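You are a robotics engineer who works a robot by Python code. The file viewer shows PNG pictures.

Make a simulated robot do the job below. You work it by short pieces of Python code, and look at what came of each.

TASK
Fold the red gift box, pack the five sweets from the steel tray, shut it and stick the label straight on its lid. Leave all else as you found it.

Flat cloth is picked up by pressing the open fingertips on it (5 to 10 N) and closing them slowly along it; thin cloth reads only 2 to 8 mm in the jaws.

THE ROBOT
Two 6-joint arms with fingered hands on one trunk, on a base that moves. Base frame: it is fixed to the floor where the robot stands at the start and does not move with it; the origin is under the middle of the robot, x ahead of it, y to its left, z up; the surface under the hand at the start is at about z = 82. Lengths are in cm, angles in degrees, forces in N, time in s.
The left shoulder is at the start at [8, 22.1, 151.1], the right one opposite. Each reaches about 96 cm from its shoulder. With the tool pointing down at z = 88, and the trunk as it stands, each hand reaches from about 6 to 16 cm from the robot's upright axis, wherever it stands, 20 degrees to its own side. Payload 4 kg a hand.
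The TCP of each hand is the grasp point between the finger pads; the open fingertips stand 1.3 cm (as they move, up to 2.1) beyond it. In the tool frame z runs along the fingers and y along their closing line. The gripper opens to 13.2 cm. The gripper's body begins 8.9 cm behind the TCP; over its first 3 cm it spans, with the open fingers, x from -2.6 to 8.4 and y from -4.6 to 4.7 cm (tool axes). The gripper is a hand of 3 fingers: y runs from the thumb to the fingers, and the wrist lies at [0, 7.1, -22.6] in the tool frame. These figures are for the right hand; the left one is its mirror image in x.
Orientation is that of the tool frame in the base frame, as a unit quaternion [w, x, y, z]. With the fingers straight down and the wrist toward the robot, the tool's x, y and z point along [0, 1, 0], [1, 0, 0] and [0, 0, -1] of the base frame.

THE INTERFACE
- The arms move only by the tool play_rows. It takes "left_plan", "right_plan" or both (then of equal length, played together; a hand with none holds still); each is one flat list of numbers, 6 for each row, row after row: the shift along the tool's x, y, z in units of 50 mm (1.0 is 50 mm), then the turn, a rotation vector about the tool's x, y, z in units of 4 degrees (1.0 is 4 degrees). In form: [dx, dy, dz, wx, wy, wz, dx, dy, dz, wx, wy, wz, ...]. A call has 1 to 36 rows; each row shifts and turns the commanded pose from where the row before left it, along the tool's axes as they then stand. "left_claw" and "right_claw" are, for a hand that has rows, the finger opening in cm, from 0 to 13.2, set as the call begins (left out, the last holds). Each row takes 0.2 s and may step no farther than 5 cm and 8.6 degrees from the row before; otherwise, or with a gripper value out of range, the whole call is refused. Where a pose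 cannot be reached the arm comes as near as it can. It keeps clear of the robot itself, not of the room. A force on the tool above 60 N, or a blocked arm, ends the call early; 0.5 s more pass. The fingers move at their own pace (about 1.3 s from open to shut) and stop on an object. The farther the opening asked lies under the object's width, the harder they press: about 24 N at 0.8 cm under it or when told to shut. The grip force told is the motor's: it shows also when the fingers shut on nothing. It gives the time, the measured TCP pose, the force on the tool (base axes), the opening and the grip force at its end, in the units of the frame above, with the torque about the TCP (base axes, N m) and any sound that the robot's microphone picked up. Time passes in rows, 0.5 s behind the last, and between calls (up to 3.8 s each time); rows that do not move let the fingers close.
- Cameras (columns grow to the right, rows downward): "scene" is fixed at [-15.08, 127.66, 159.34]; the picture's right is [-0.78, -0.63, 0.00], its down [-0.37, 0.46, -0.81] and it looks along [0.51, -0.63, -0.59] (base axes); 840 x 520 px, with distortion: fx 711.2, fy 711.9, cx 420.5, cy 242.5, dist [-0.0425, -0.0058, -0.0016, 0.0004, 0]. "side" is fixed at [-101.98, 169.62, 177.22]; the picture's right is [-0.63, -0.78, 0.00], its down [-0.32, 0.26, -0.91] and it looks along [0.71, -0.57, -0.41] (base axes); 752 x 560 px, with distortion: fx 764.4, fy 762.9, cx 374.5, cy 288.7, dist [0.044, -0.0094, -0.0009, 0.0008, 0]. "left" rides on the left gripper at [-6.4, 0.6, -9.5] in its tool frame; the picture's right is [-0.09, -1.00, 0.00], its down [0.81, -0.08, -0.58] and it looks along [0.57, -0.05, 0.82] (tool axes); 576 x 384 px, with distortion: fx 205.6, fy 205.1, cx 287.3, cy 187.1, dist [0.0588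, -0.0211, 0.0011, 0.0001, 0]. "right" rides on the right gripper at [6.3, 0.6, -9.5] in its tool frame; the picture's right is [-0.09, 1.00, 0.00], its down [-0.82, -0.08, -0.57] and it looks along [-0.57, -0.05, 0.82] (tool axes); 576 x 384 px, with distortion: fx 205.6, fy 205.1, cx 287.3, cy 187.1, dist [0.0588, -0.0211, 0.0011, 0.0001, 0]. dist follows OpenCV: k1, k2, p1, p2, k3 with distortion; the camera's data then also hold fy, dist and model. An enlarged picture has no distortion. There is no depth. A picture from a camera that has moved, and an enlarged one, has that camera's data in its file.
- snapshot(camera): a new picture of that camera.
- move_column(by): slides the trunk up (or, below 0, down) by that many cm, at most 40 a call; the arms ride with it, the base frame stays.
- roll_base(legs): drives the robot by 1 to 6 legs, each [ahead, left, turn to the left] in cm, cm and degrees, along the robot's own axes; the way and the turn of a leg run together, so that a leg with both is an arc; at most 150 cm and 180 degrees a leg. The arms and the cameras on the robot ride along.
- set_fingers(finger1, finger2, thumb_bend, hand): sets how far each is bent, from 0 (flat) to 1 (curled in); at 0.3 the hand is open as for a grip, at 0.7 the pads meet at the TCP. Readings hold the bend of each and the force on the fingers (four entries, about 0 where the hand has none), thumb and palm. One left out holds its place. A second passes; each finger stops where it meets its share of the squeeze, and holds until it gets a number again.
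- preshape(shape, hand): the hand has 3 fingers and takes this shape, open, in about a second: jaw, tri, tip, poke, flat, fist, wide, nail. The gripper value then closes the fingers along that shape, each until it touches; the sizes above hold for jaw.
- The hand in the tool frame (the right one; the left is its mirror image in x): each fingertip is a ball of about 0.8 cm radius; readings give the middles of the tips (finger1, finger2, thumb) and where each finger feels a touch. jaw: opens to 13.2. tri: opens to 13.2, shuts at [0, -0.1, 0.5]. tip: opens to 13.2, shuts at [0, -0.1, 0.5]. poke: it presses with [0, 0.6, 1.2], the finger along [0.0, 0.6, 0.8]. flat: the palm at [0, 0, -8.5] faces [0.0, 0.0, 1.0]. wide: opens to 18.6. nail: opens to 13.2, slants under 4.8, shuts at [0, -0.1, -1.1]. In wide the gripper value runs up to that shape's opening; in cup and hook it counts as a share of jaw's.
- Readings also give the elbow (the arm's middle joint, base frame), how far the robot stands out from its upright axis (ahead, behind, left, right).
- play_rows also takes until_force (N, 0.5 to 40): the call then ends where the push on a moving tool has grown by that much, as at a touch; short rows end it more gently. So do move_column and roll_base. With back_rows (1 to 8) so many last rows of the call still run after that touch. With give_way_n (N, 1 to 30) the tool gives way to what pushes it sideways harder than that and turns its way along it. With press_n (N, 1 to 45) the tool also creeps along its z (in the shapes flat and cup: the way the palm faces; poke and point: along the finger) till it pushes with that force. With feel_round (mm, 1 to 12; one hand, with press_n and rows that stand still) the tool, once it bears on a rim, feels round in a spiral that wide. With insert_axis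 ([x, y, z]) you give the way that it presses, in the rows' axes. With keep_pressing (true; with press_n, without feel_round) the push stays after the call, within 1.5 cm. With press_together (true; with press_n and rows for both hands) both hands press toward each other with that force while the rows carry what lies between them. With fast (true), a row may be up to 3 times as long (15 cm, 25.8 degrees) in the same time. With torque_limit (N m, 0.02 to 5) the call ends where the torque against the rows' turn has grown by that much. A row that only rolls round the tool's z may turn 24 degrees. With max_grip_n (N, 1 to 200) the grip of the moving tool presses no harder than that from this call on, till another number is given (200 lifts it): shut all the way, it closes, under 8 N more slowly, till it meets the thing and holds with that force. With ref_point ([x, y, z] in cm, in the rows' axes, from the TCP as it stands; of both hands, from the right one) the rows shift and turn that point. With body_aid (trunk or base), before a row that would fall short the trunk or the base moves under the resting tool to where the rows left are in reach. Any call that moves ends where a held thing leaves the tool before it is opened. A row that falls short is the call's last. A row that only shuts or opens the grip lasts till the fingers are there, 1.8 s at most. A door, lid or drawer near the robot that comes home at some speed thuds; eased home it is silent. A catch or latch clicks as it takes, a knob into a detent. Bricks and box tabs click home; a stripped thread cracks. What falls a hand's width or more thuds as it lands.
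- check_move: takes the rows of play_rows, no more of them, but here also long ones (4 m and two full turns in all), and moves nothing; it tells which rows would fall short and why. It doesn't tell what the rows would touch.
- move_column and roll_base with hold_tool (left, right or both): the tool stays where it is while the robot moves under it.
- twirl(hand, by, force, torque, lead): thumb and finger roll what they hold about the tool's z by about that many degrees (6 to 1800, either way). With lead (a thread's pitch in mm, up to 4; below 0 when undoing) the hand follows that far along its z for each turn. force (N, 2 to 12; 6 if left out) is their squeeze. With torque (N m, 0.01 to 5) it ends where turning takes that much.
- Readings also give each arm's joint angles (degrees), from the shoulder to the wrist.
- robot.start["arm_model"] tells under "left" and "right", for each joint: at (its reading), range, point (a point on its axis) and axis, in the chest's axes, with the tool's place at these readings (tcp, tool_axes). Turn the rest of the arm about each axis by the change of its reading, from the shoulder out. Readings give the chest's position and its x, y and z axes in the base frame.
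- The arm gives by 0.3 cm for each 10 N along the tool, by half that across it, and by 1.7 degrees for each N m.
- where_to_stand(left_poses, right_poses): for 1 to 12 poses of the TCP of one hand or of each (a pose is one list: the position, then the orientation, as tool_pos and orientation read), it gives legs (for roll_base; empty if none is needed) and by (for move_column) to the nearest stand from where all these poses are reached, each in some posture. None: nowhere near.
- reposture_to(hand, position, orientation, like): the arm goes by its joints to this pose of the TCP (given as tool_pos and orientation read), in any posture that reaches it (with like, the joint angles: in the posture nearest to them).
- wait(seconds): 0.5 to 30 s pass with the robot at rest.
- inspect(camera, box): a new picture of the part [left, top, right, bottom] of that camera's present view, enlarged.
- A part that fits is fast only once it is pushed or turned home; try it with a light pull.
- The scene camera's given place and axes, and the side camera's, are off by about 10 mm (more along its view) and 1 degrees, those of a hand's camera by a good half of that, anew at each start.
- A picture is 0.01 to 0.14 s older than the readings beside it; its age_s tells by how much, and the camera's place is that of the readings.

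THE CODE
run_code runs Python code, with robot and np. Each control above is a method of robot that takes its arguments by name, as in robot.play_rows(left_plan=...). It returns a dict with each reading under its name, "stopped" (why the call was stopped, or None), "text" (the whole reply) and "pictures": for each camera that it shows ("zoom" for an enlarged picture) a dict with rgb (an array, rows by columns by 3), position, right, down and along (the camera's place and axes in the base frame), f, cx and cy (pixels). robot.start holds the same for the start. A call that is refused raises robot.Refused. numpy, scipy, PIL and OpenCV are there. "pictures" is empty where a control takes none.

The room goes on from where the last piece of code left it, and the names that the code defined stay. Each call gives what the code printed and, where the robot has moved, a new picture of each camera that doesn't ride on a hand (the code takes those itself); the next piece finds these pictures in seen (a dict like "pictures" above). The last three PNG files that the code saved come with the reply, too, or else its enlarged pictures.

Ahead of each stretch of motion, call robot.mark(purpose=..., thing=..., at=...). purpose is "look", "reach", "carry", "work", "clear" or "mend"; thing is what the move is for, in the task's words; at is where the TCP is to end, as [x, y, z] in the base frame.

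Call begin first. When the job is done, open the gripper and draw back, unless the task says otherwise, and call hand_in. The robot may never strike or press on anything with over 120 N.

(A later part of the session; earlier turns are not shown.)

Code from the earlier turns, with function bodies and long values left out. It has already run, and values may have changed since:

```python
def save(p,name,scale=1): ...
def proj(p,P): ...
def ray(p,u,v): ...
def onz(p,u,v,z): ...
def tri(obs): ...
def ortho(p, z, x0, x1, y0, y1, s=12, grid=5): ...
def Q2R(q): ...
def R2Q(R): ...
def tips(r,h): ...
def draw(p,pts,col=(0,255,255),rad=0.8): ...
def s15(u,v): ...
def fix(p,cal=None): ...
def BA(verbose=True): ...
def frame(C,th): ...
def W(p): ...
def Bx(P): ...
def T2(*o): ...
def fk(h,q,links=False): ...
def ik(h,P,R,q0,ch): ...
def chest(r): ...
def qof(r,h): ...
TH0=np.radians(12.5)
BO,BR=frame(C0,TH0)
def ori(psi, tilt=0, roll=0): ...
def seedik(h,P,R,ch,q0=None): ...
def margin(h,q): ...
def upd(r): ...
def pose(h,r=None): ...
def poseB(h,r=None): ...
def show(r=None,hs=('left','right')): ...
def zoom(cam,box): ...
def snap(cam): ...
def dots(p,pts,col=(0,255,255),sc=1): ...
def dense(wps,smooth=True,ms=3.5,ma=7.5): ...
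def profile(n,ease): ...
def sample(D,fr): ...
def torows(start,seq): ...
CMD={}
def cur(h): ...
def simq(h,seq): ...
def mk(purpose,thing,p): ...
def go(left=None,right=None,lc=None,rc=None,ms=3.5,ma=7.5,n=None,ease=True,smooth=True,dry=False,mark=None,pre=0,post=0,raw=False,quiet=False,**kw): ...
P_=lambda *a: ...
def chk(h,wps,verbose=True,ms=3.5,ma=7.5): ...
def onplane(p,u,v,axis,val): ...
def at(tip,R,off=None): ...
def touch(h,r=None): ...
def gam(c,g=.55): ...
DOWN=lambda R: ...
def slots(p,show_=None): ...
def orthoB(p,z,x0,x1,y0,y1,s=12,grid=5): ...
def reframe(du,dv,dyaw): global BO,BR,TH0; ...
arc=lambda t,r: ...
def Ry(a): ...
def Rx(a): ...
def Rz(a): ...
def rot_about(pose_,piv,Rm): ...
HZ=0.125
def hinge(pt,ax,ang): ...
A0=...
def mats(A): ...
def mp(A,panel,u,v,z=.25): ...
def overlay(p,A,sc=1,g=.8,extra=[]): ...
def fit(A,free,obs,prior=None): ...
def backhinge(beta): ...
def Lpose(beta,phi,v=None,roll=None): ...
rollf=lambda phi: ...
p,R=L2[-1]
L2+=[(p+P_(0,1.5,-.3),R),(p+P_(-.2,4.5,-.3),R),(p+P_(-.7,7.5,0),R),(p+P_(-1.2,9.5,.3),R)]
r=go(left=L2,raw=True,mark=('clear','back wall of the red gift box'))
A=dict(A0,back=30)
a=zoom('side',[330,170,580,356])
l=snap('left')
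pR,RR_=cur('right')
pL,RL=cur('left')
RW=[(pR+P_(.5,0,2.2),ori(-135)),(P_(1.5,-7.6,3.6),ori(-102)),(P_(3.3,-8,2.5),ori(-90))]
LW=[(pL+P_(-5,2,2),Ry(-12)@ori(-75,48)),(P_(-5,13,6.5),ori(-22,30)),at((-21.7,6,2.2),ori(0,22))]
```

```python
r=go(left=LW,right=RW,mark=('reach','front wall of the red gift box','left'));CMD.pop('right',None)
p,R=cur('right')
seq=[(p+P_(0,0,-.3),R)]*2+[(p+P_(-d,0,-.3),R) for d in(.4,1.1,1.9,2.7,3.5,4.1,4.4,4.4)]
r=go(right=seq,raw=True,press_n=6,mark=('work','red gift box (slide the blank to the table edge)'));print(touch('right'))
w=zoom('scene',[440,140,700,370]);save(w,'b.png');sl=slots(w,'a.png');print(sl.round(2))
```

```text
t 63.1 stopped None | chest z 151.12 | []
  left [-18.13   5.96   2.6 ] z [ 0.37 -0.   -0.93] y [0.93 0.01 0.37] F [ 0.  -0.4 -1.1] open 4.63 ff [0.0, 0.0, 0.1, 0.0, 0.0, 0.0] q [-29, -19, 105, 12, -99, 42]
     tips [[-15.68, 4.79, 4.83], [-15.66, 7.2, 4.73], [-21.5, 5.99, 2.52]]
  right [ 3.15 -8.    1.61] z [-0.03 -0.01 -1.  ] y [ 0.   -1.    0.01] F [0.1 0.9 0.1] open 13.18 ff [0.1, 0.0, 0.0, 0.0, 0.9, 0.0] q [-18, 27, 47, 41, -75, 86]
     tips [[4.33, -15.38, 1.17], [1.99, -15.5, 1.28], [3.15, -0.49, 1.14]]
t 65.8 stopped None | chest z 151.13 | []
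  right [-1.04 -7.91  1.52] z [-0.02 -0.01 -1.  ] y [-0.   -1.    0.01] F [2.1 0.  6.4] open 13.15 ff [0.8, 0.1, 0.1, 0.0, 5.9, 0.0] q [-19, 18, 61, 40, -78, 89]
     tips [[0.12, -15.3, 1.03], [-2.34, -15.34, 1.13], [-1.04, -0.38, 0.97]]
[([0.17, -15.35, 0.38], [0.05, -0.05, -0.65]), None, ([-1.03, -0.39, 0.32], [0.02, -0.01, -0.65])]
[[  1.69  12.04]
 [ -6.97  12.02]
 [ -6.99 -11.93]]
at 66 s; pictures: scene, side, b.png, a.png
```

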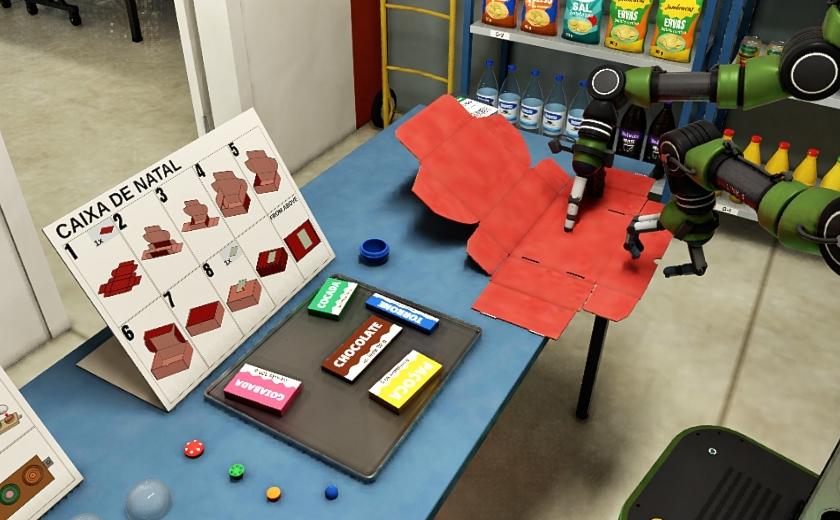

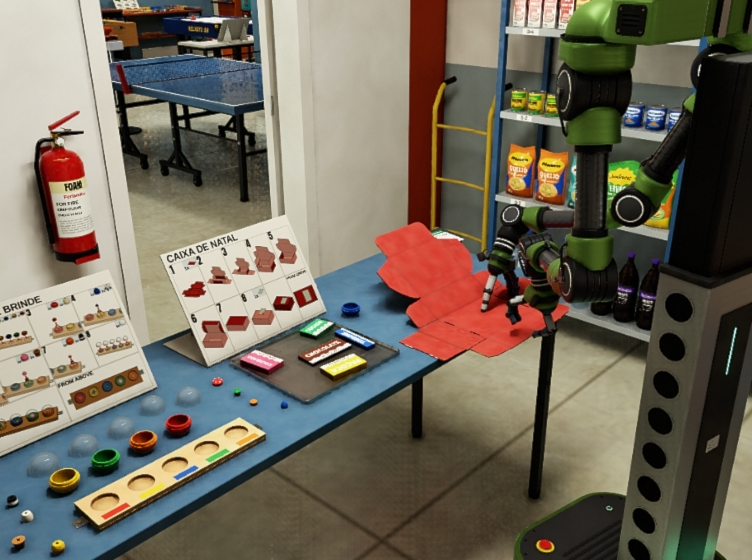

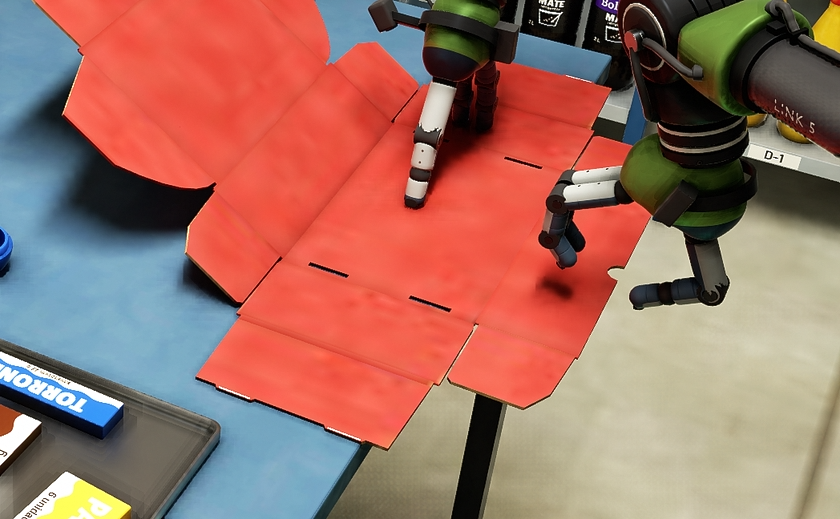

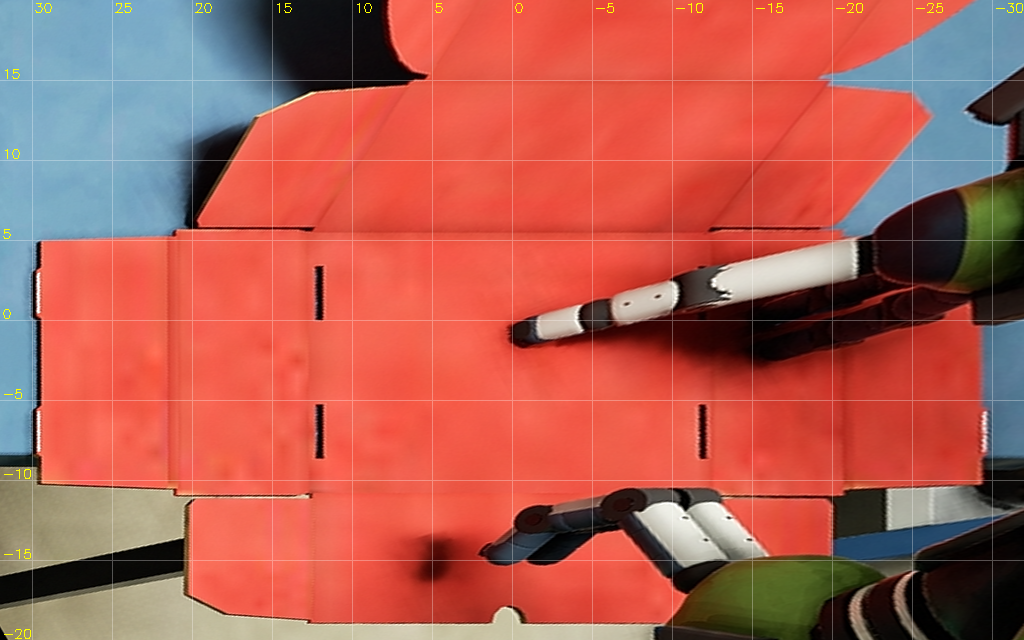

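```python
reframe(-2.66,.08,0);EDGE=-5.77
def Fpose(th,v=6,tilt=29,rho=None,off=1.08):
    rho=np.interp(th,[0,170],[6.4,5.3]) if rho is None else rho
    t=np.radians(th)
    return at(P_(-8.15-rho*np.cos(t)-off*np.sin(t),v,HZ+rho*np.sin(t)-off*np.cos(t)),ori(0,tilt))
L1_=[at((-18.4,6,1.5),ori(0,24)),at((-18,6,0),ori(0,27)),at((-17.4,6,-1.3),ori(0,29)),at((-16,6,-1.7),ori(0,29)),at((-14.7,6,-1.4),ori(0,29))]+[Fpose(t) for t in(4,14,26,40,55,70,85,100,112,120,124)]
pR,RR_=cur('right');R1_=[(pR+P_(.1,0,-.3),RR_)]+[(pR+P_(.1,0,-.6),RR_)]*(len(L1_)-1)
s=go(left=L1_+[Fpose(t) for t in(140,155,170)],right=R1_+[R1_[-1]]*3,raw=True,dry=True)
```

```text
left 19 rows qmin [ -31.  -19.   89.    5. -102.   27.    0.] qmax [-15.  -2. 105.  11. -87.  41.   0.] maxstep 5.0
right 19 rows qmin [-19.  19.  57.  41. -77.  88.   0.] qmax [-19.  19.  58.  41. -76.  88.   0.] maxstep 1.0
every row is in reach
left fingertips at the last pose, as now bent (base frame): [[32.0, 25.5, 87.1], [31.7, 27.8, 87.1], [26.3, 25.9, 84.2]]
right fingertips at the last pose, as now bent (base frame): [[35.0, 5.5, 82.1], [32.6, 5.2, 82.2], [31.8, 20.1, 81.9]]
at 66 s; pictures: scene, side
```

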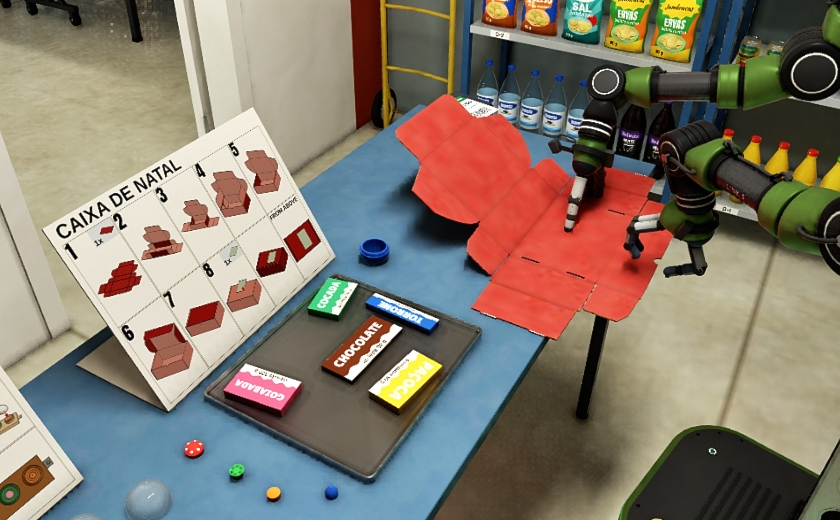

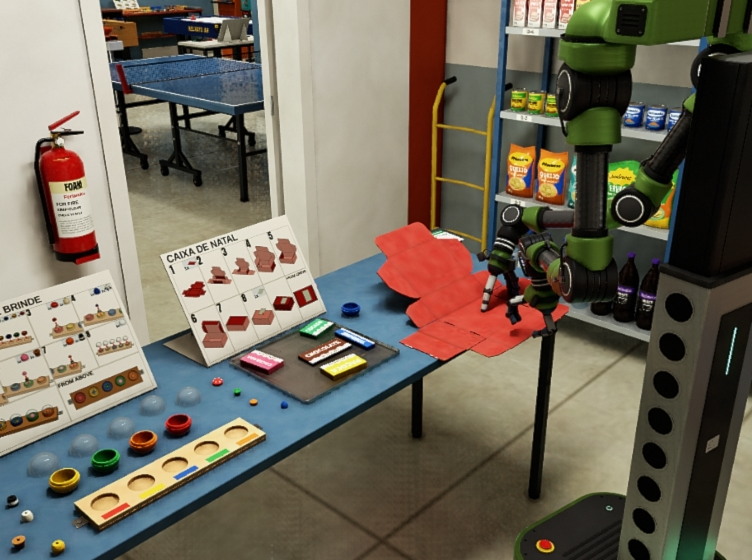

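```python
L1_[3]=at((-16,6,-1.55),ori(0,30))
r=go(left=L1_,right=R1_,raw=True,post=2,mark=('work','front wall of the red gift box'));CMD.pop('right',None)
print(touch('left'),np.array(r['left_mean force'])@BR,np.array(r['right_mean force'])@BR)
A=dict(A0,back=36,front=122);b=zoom('scene',[440,140,700,370]);save(overlay(b,A,1.4),'b.png')
```

```text
t 70.0 stopped None | chest z 151.12 | []
  left [-2.87  6.03  6.26] z [ 0.48  0.   -0.87] y [0.87 0.   0.48] F [-3.5  0.1 -0.1] open 4.49 ff [0.1, 0.0, 0.0, 0.1, 3.9, 0.0] q [-18, -7, 100, 5, -102, 31]
     tips [[-0.71, 4.83, 8.76], [-0.69, 7.24, 8.69], [-6.12, 5.94, 5.82]]
  right [ 1.72 -7.87  1.41] z [-0.02 -0.01 -1.  ] y [-0.01 -1.    0.01] F [-0.8 -0.6 18.9] open 13.19 ff [5.8, 1.7, 0.1, 0.0, 11.3, 0.1] q [-19, 18, 60, 41, -77, 89]
     tips [[2.81, -15.28, 0.83], [0.38, -15.29, 1.03], [1.75, -0.38, 0.93]]
[None, None, ([-5.69, 5.65, 4.9], [0.43, -0.3, -0.92])] [-4.30309821 -0.38515686  0.59      ] [ 0.36882314 -0.83831348 18.01      ]
at 70 s; pictures: scene, side, b.png
```

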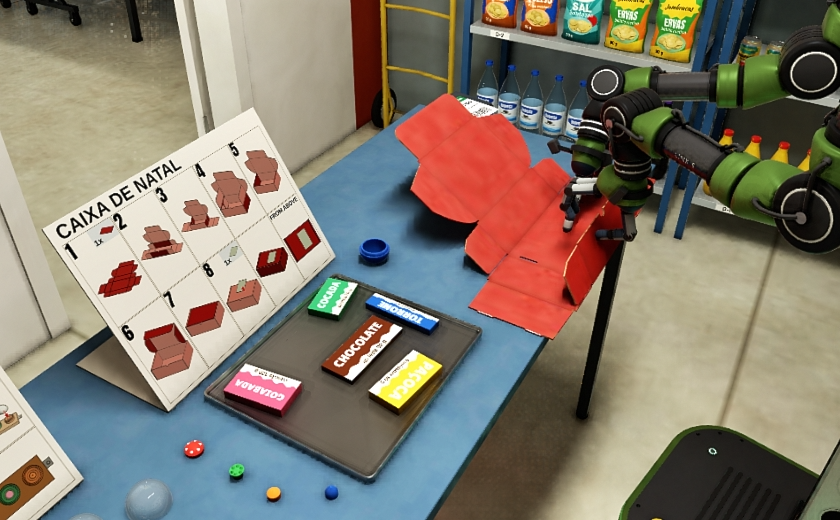

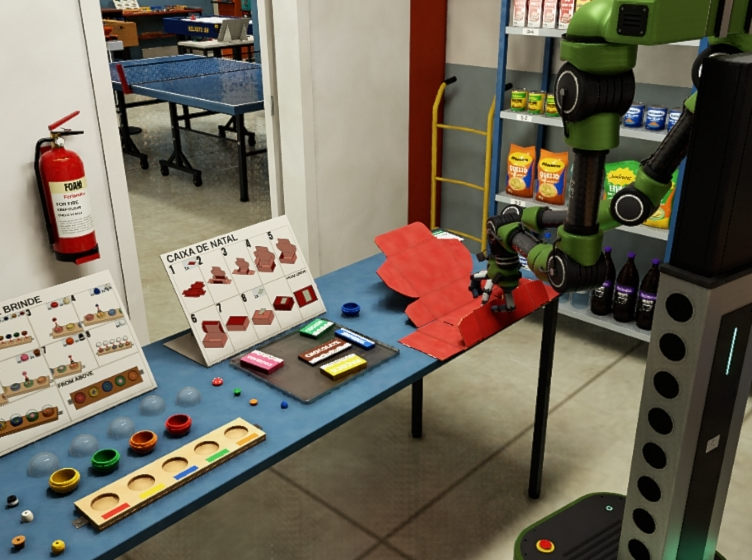

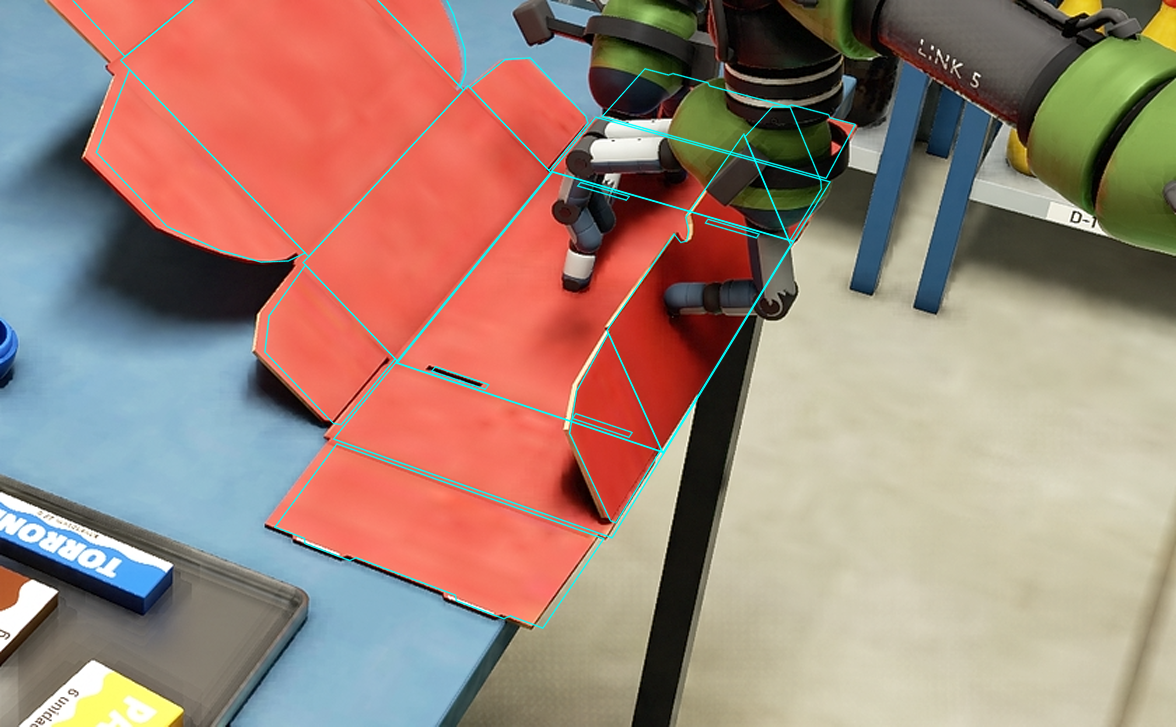

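```python
L2=[Fpose(t) for t in(132,142,150,155,156,156,150,138,124,110,96,84,76,72)]
r=go(left=L2,raw=True,post=2,mark=('work','front wall of the red gift box'))
print(touch('left'),np.array(r['left_mean force'])@BR)
A=dict(A0,back=36,front=85,u=.15,yaw=-.7);b=zoom('scene',[440,140,700,370]);save(overlay(b,A,1.4),'b.png');ZB=b
```

```text
t 73.5 stopped None | chest z 151.1 | []
  left [-7.83  5.89  6.03] z [ 0.49 -0.   -0.87] y [0.87 0.   0.49] F [-0.  -0.9  0.3] open 4.58 ff [0.1, 0.0, 0.0, 0.0, 0.1, 0.0] q [-23, -14, 105, 6, -101, 35]
     tips [[-5.68, 4.69, 8.54], [-5.64, 7.1, 8.46], [-11.25, 5.91, 5.44]]
None [ 0.23024091  0.0590688  -0.22      ]
at 74 s; pictures: scene, side, b.png
```

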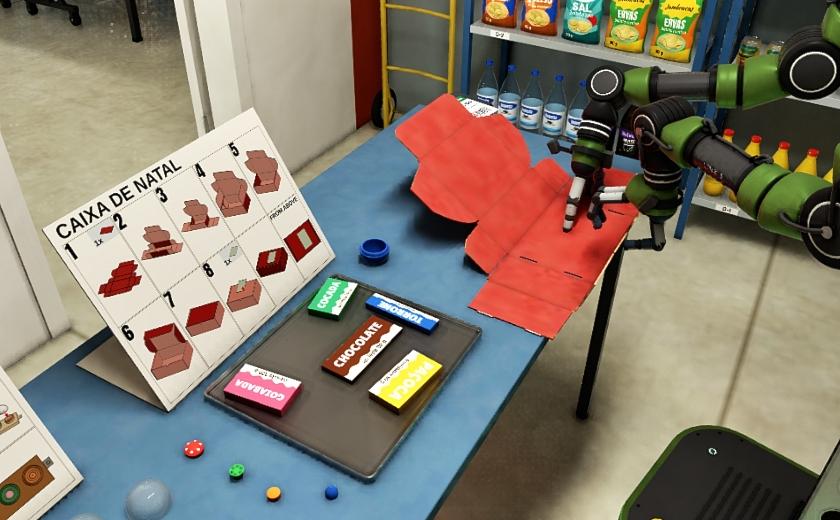

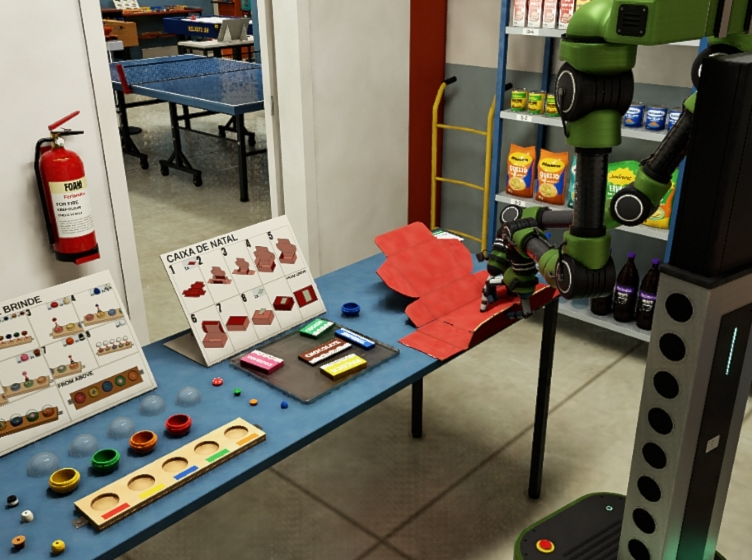

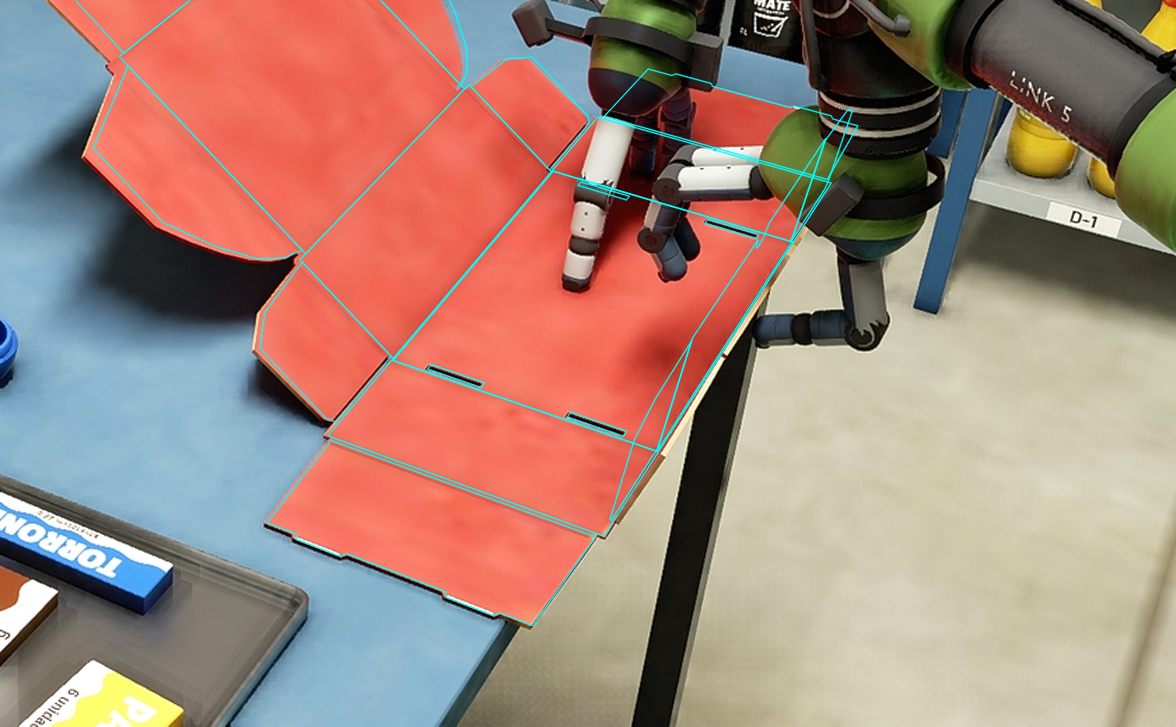

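```python
reframe(.15,0,-.7);EDGE=-5.92
A=fit(dict(A0,back=36,front=75),['front'],[(ZB,1.4,723,356,'front',-16.2,12.33),(ZB,1.4,799,238,'front',-16.2,-12.33)][:1])
L2=[Fpose(t) for t in(82,98,116,134,150,163,171,175,176)]
r=go(left=L2,raw=True,post=2,mark=('work','front wall of the red gift box'))
print(touch('left'),np.array(r['left_mean force'])@BR)
b=zoom('scene',[500,170,660,330]);save(overlay(b,dict(A,front=176),1.4),'b.png');ZB=b
r=upd(robot.wait(seconds=3));show();print(np.array(r['left_mean force'])@BR)
```

```text
{'front': 71.98} res mm [1.4]
t 76.4 stopped None | chest z 151.09 | []
  left [-0.76  5.84  3.9 ] z [ 0.46 -0.01 -0.89] y [ 0.89 -0.    0.46] F [-22.5   6.9  44.1] open 4.36 ff [0.1, 0.1, 0.0, 0.1, 49.1, 0.0] q [-15, -2, 91, 6, -100, 26]
     tips [[1.47, 4.65, 6.35], [1.51, 7.06, 6.25], [-3.84, 5.93, 4.05]]
[None, None, ([-3.26, 5.35, 3.12], [0.58, -0.58, -0.93])] [-23.36986495   5.31427437  39.94      ]
t 79.4 stopped None | chest z 151.12 | []
  left [-0.46  5.85  3.98] z [ 0.45 -0.01 -0.89] y [ 0.89 -0.    0.45] F [-16.6   6.1  44.4] open 4.59 ff [0.0, 0.1, 0.0, 0.1, 47.0, 0.0] q [-15, -2, 91, 6, -100, 26]
     tips [[1.77, 4.65, 6.42], [1.82, 7.06, 6.32], [-3.73, 5.85, 3.92]]
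  right [ 1.61 -7.95  1.51] z [-0.01 -0.01 -1.  ] y [ 0.01 -1.    0.01] F [ 5.3 -1.7 11.3] open 13.03 ff [1.7, 2.3, 0.0, 0.0, 7.8, 0.0] q [-19, 19, 59, 41, -77, 88]
     tips [[2.87, -15.34, 1.08], [0.38, -15.39, 1.11], [1.51, -0.47, 1.05]]
[-17.94766928   6.35657669  44.88      ]
at 79 s; pictures: scene, side, b.png
```

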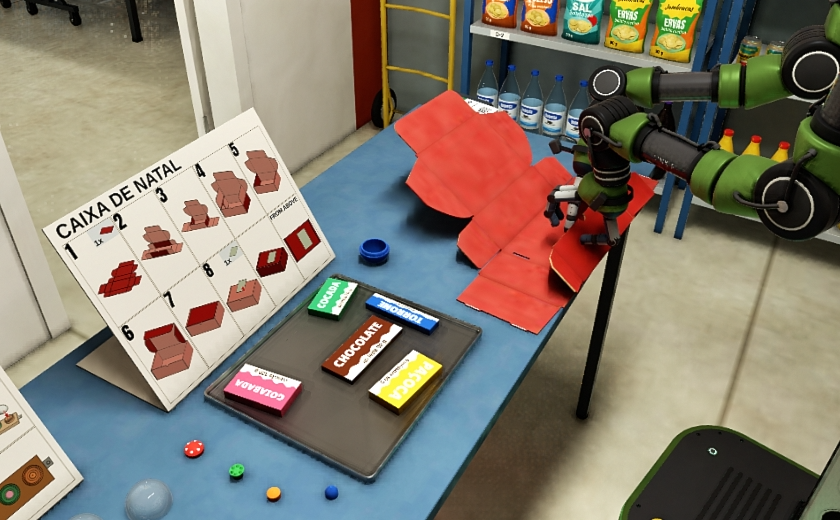

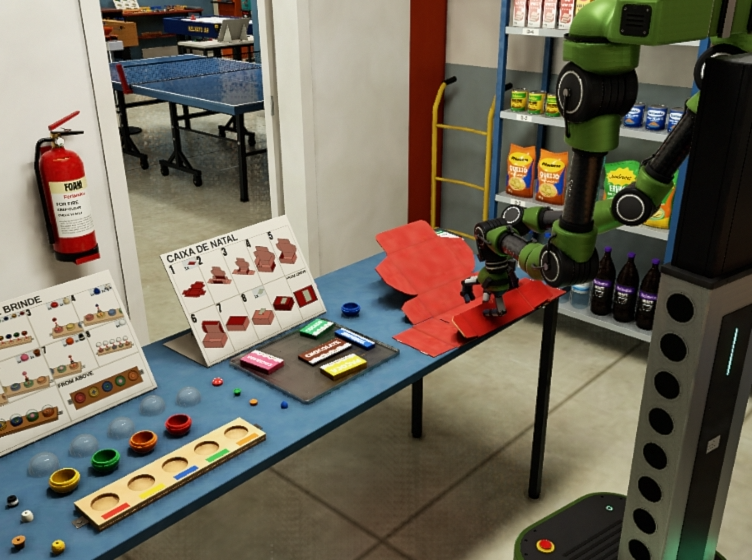

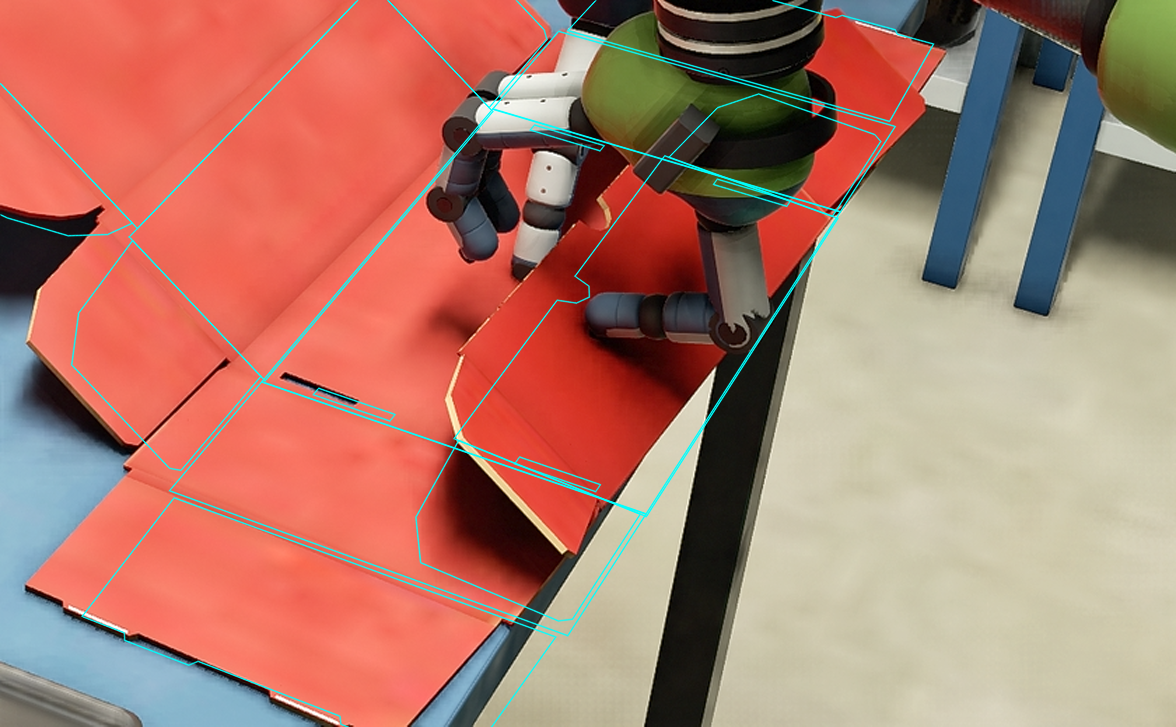

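```python
CMD['left']=Fpose(176)
L2=[Fpose(t) for t in(164,148,132,116,100,86,74,68)]
r=go(left=L2,raw=True,post=2,mark=('clear','front wall of the red gift box'))
print(touch('left'));show(hs=['right'])
w=zoom('scene',[440,140,700,370]);sl=slots(w);print(sl.round(2));ZB=w
save(overlay(w,dict(A,front=75),1.4),'b.png')
a=zoom('side',[350,200,600,386]);save(overlay(a,dict(A,front=75),1.4),'a.png');ZA=a
```

```text
t 82.3 stopped None | chest z 151.15 | []
  left [-8.05  5.95  5.66] z [ 0.48 -0.   -0.87] y [0.87 0.   0.48] F [-0.5 -0.3  0.4] open 4.57 ff [0.0, 0.0, 0.1, 0.0, 0.0, 0.0] q [-23, -13, 105, 6, -100, 35]
     tips [[-5.89, 4.77, 8.17], [-5.86, 7.18, 8.08], [-11.4, 5.88, 5.14]]
None
t 82.3 stopped None | chest z 151.15 | []
  right [ 1.5  -7.87  1.43] z [-0.02 -0.01 -1.  ] y [ 0.01 -1.    0.01] F [-2.2 -1.2 18.4] open 13.01 ff [5.0, 2.5, 0.0, 0.0, 10.4, 0.0] q [-19, 18, 60, 41, -77, 89]
     tips [[2.72, -15.41, 0.98], [0.28, -15.31, 1.04], [1.38, -0.39, 0.97]]
[[  5.97  11.7 ]
 [ -2.67  12.15]
 [ -3.89 -11.76]]
at 82 s; pictures: scene, side, b.png, a.png
```

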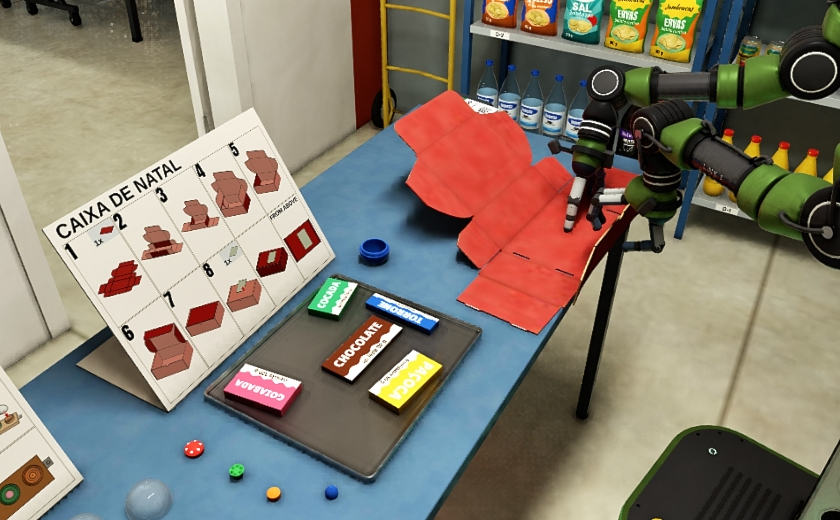

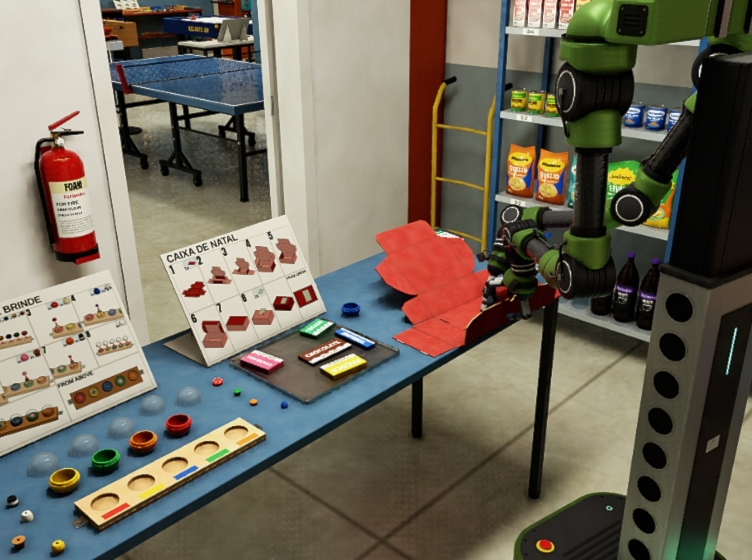

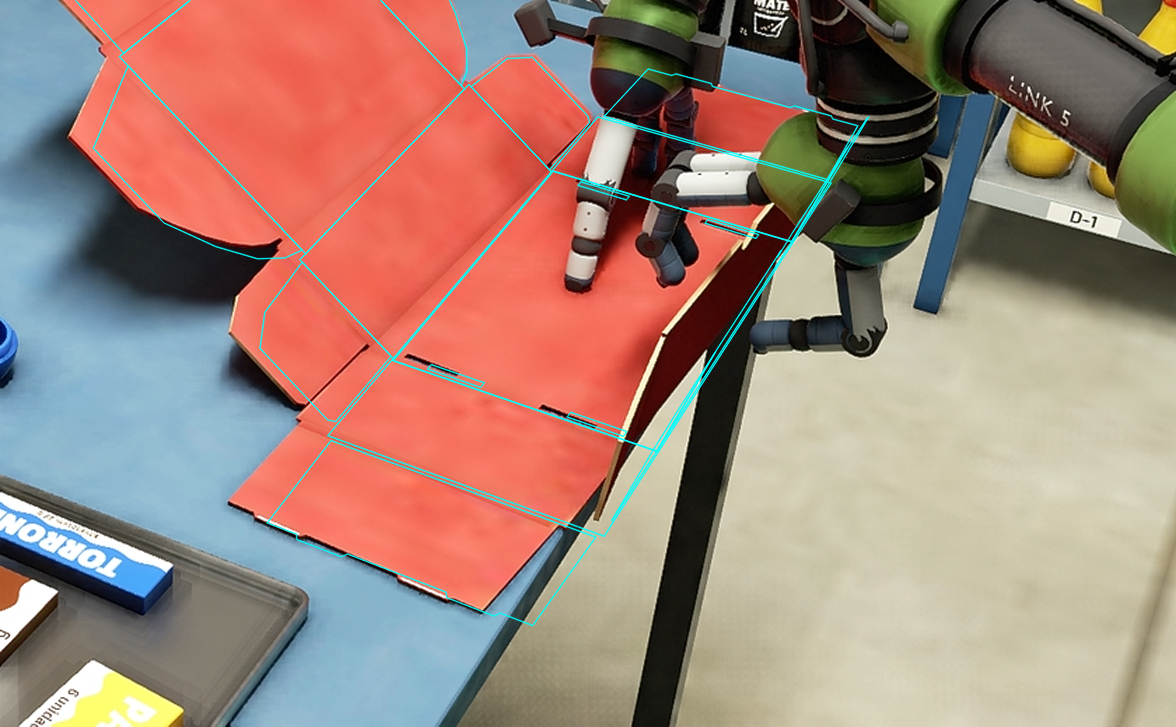

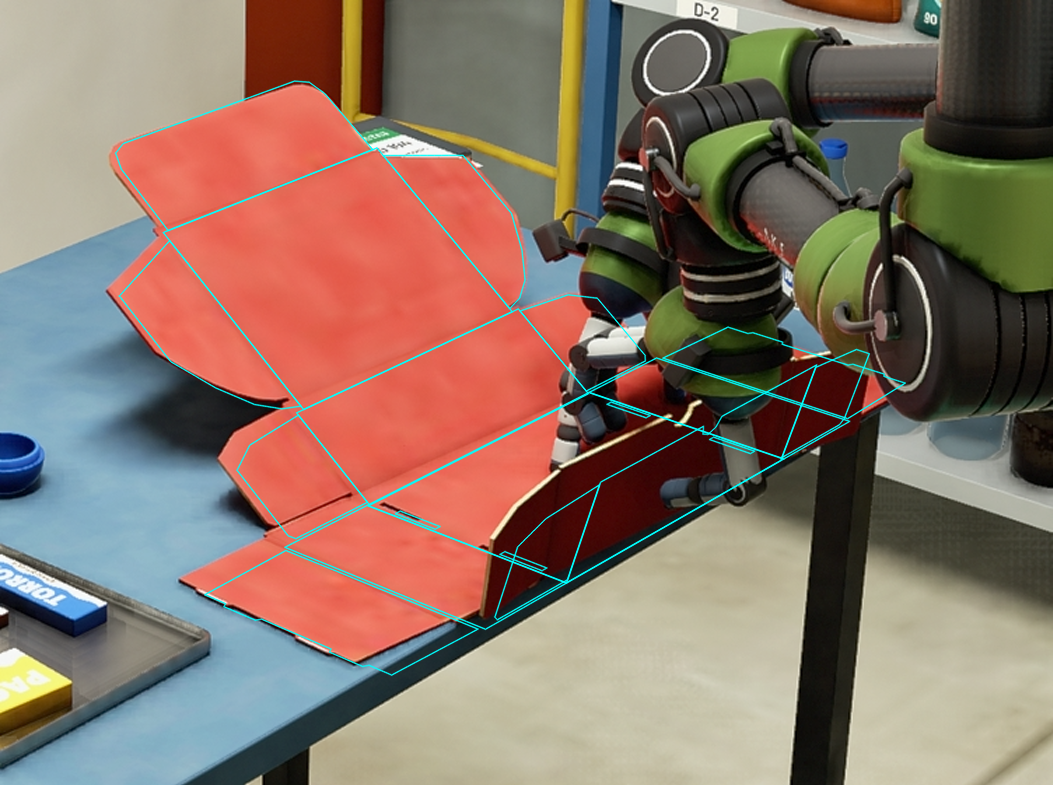

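```python
TABLE_P=W([EDGE,0,0]);TABLE_TH=TH0+np.radians(.7)
reframe(1.0,.02,-2.95)
def edge_u(v):
    p=Bx(TABLE_P);a=TABLE_TH-TH0;return p[0]-(v-p[1])*np.tan(a)
print([round(edge_u(v),2) for v in(-29,-20,0,20,29)])
obs=[(ZB,1.4,665,335,'front',-16.2,12.33),(ZA,1.4,559,467,'front',-16.2,12.33),(ZA,1.4,489,545,'feL',-14.35,20.05),(ZA,1.4,503,513,'feL',-15.55,17.7),(ZB,1.4,622,438,'feL',-14.35,20.05),(ZB,1.4,598,517,'feL',-8.8,20.05),(ZA,1.4,483,613,'feL',-8.8,20.05),
(ZA,1.4,287,401,'lid',16.35,11.6),(ZA,1.4,107,292,'dustL',29,18.7),(ZB,1.4,68,137,'dustL',29,18.7),(ZB,1.4,229,333,'beL',14.35,20.05),(ZA,1.4,219,458,'beL',14.35,20.05)]
A=fit(dict(A0,back=36,front=85),['front','feL','back','lid','dustL','beL'],obs)
save(overlay(ZA,A,1.4),'a.png');save(overlay(ZB,A,1.4),'b.png');l=snap('left');save(overlay(l,A,2),'c.png');show()
```

```text
[np.float64(-5.08), np.float64(-5.66), np.float64(-6.93), np.float64(-8.21), np.float64(-8.78)]
{'front': 83.95, 'feL': -9.99, 'back': 32.79, 'lid': -2.33, 'dustL': 6.14, 'beL': 1.07} res mm [1.2 0.5 3.4 7.1 2.8 2.5 2.7 0.9 1.  0.2 1.3 1.1]
t 82.3 stopped None | chest z 151.15 | []
  left [-9.34  5.46  5.66] z [ 0.48  0.02 -0.87] y [0.87 0.05 0.48] F [-0.5 -0.4  0.4] open 4.57 ff [0.0, 0.0, 0.1, 0.0, 0.0, 0.0] q [-23, -13, 105, 6, -100, 35]
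     tips [[-7.12, 4.38, 8.17], [-7.22, 6.79, 8.08], [-12.68, 5.22, 5.14]]
  right [ 0.91 -7.85  1.43] z [-0.02 -0.01 -1.  ] y [ 0.06 -1.    0.01] F [-2.1 -1.3 18.4] open 13.01 ff [5.0, 2.5, 0.0, 0.0, 10.4, 0.0] q [-19, 18, 60, 41, -77, 89]
     tips [[2.51, -15.32, 0.98], [0.07, -15.34, 1.04], [0.4, -0.39, 0.97]]
at 82 s; pictures: a.png, b.png, c.png
```

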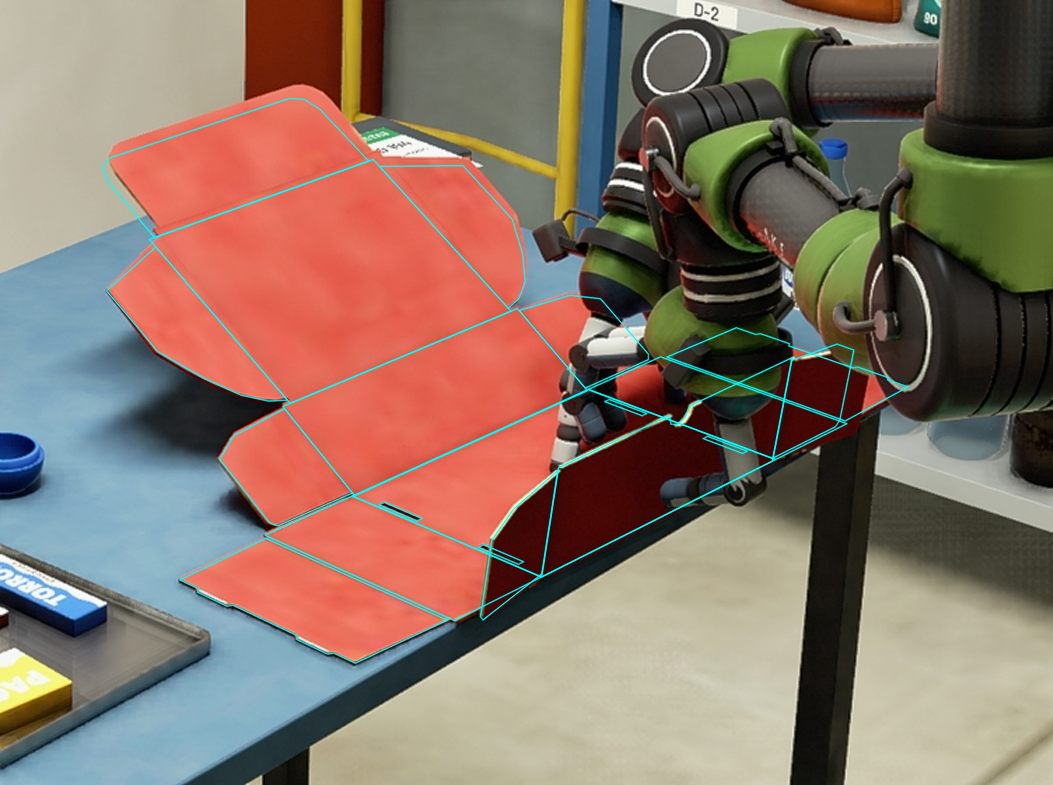

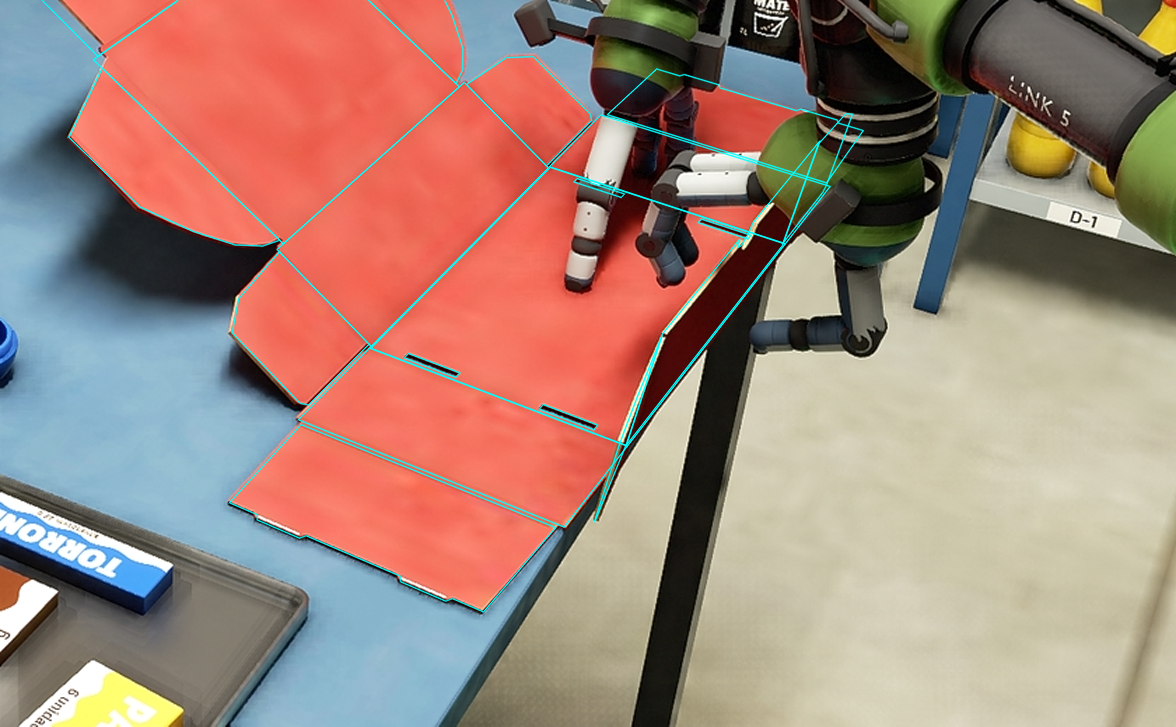

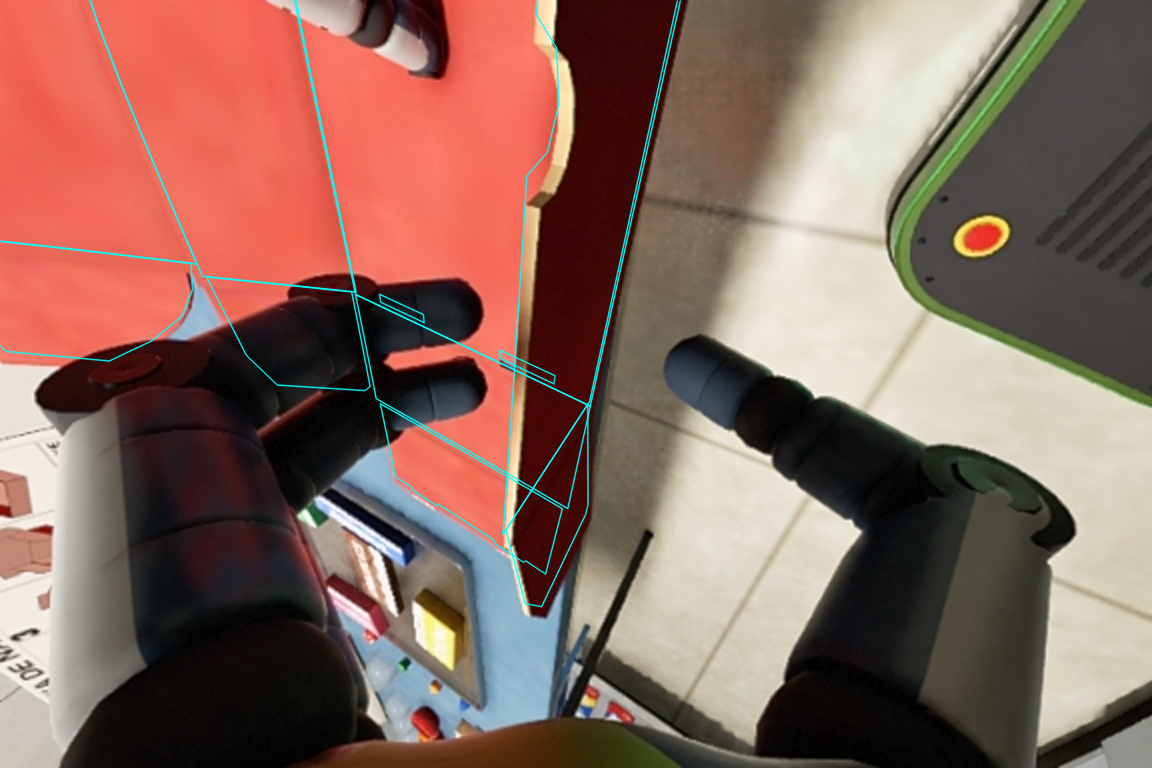

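```python
TO=P_(0,-7.48,.39)   # open thumb tip, tool frame
def Bpose(phi,v=16,r=16,extra=0):
    roll=np.interp(phi,[30,90,138],[33,50,64]);al=np.radians(phi-roll);off=1.05+1.0*np.cos(al)+extra;t=np.radians(phi)
    return at(P_(8.15+r*np.cos(t)+off*np.sin(t),v,HZ+r*np.sin(t)-off*np.cos(t)),Ry(-roll)@ori(-90,70),TO)
pR,RR_=cur('right');pL,RL=cur('left')
RW=[(pR+P_(0,-1,2.4),ori(-87)),(P_(-.3,-20,3.8),ori(-90)),(P_(-.5,-24.3,2.7),ori(-90))]
LW=[(pL+P_(0,1.5,5.5),ori(-3,32)),(P_(-4,15,15),Ry(-5)@ori(-35,48)),(P_(10,21,14),Ry(-25)@ori(-80,66)),Bpose(31,v=21.5,extra=.3)]
s=go(left=LW,right=RW,dry=True)
for p,R in s['left'][::2]: print(p.round(1),(p+R@TO).round(1),(p+R@P_(0,7.4,.5)).round(1))
chk('left',LW+[Bpose(x) for x in(31,50,70,90,110,125,139)])
```

```text
left 19 rows qmin [ -22.  -23.   38.    0. -106. -140.    0.] qmax [ 33.  32. 123.  47. -59.  32.   0.] maxstep 14.0
right 19 rows qmin [-19.  13.  60.  39. -90.  78.   0.] qmax [  1.  18.  72.  41. -78.  90.   0.] maxstep 3.0
every row is in reach
left fingertips at the last pose, as now bent (base frame): [[46.3, 41.0, 96.5], [48.3, 41.1, 97.9], [50.3, 43.5, 92.3]]
right fingertips at the last pose, as now bent (base frame): [[34.5, -11.2, 83.6], [32.1, -11.3, 83.6], [32.1, 3.7, 83.5]]
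[-9.4  5.8  7.4] [-15.7   5.6   3.3] [-2.7  6.  10.6]
[-9.2  7.9 12.2] [-15.    8.7   7.5] [-2.9  7.1 16. ]
[-7.3 11.2 14.1] [-12.2  13.1   8.7] [-1.9  9.3 18.7]
[-4.6 14.5 15. ] [-8.3 17.   9. ] [-0.4 11.6 20.3]
[-1.8 16.7 14.9] [-4.  19.8  8.5] [ 1.  13.1 20.9]
[ 1.6 18.7 14.8] [ 0.9 22.   8.1] [ 2.7 14.9 21. ]
[ 5.4 20.3 14.4] [ 6.3 23.5  7.7] [ 4.9 16.5 20.8]
[ 9.7 21.  14. ] [12.1 23.7  7.5] [ 7.6 17.5 20.2]
[16.1 20.1 13. ] [19.6 22.5  6.8] [12.8 17.  18.8]
[19.1 19.3 12.3] [23.1 21.5  6.4] [15.4 16.3 18. ]
30 every row is in reach
    end [  45.  -23.   98.   72.  -66. -172.    0.]
at 82 s; pictures: scene, side
```

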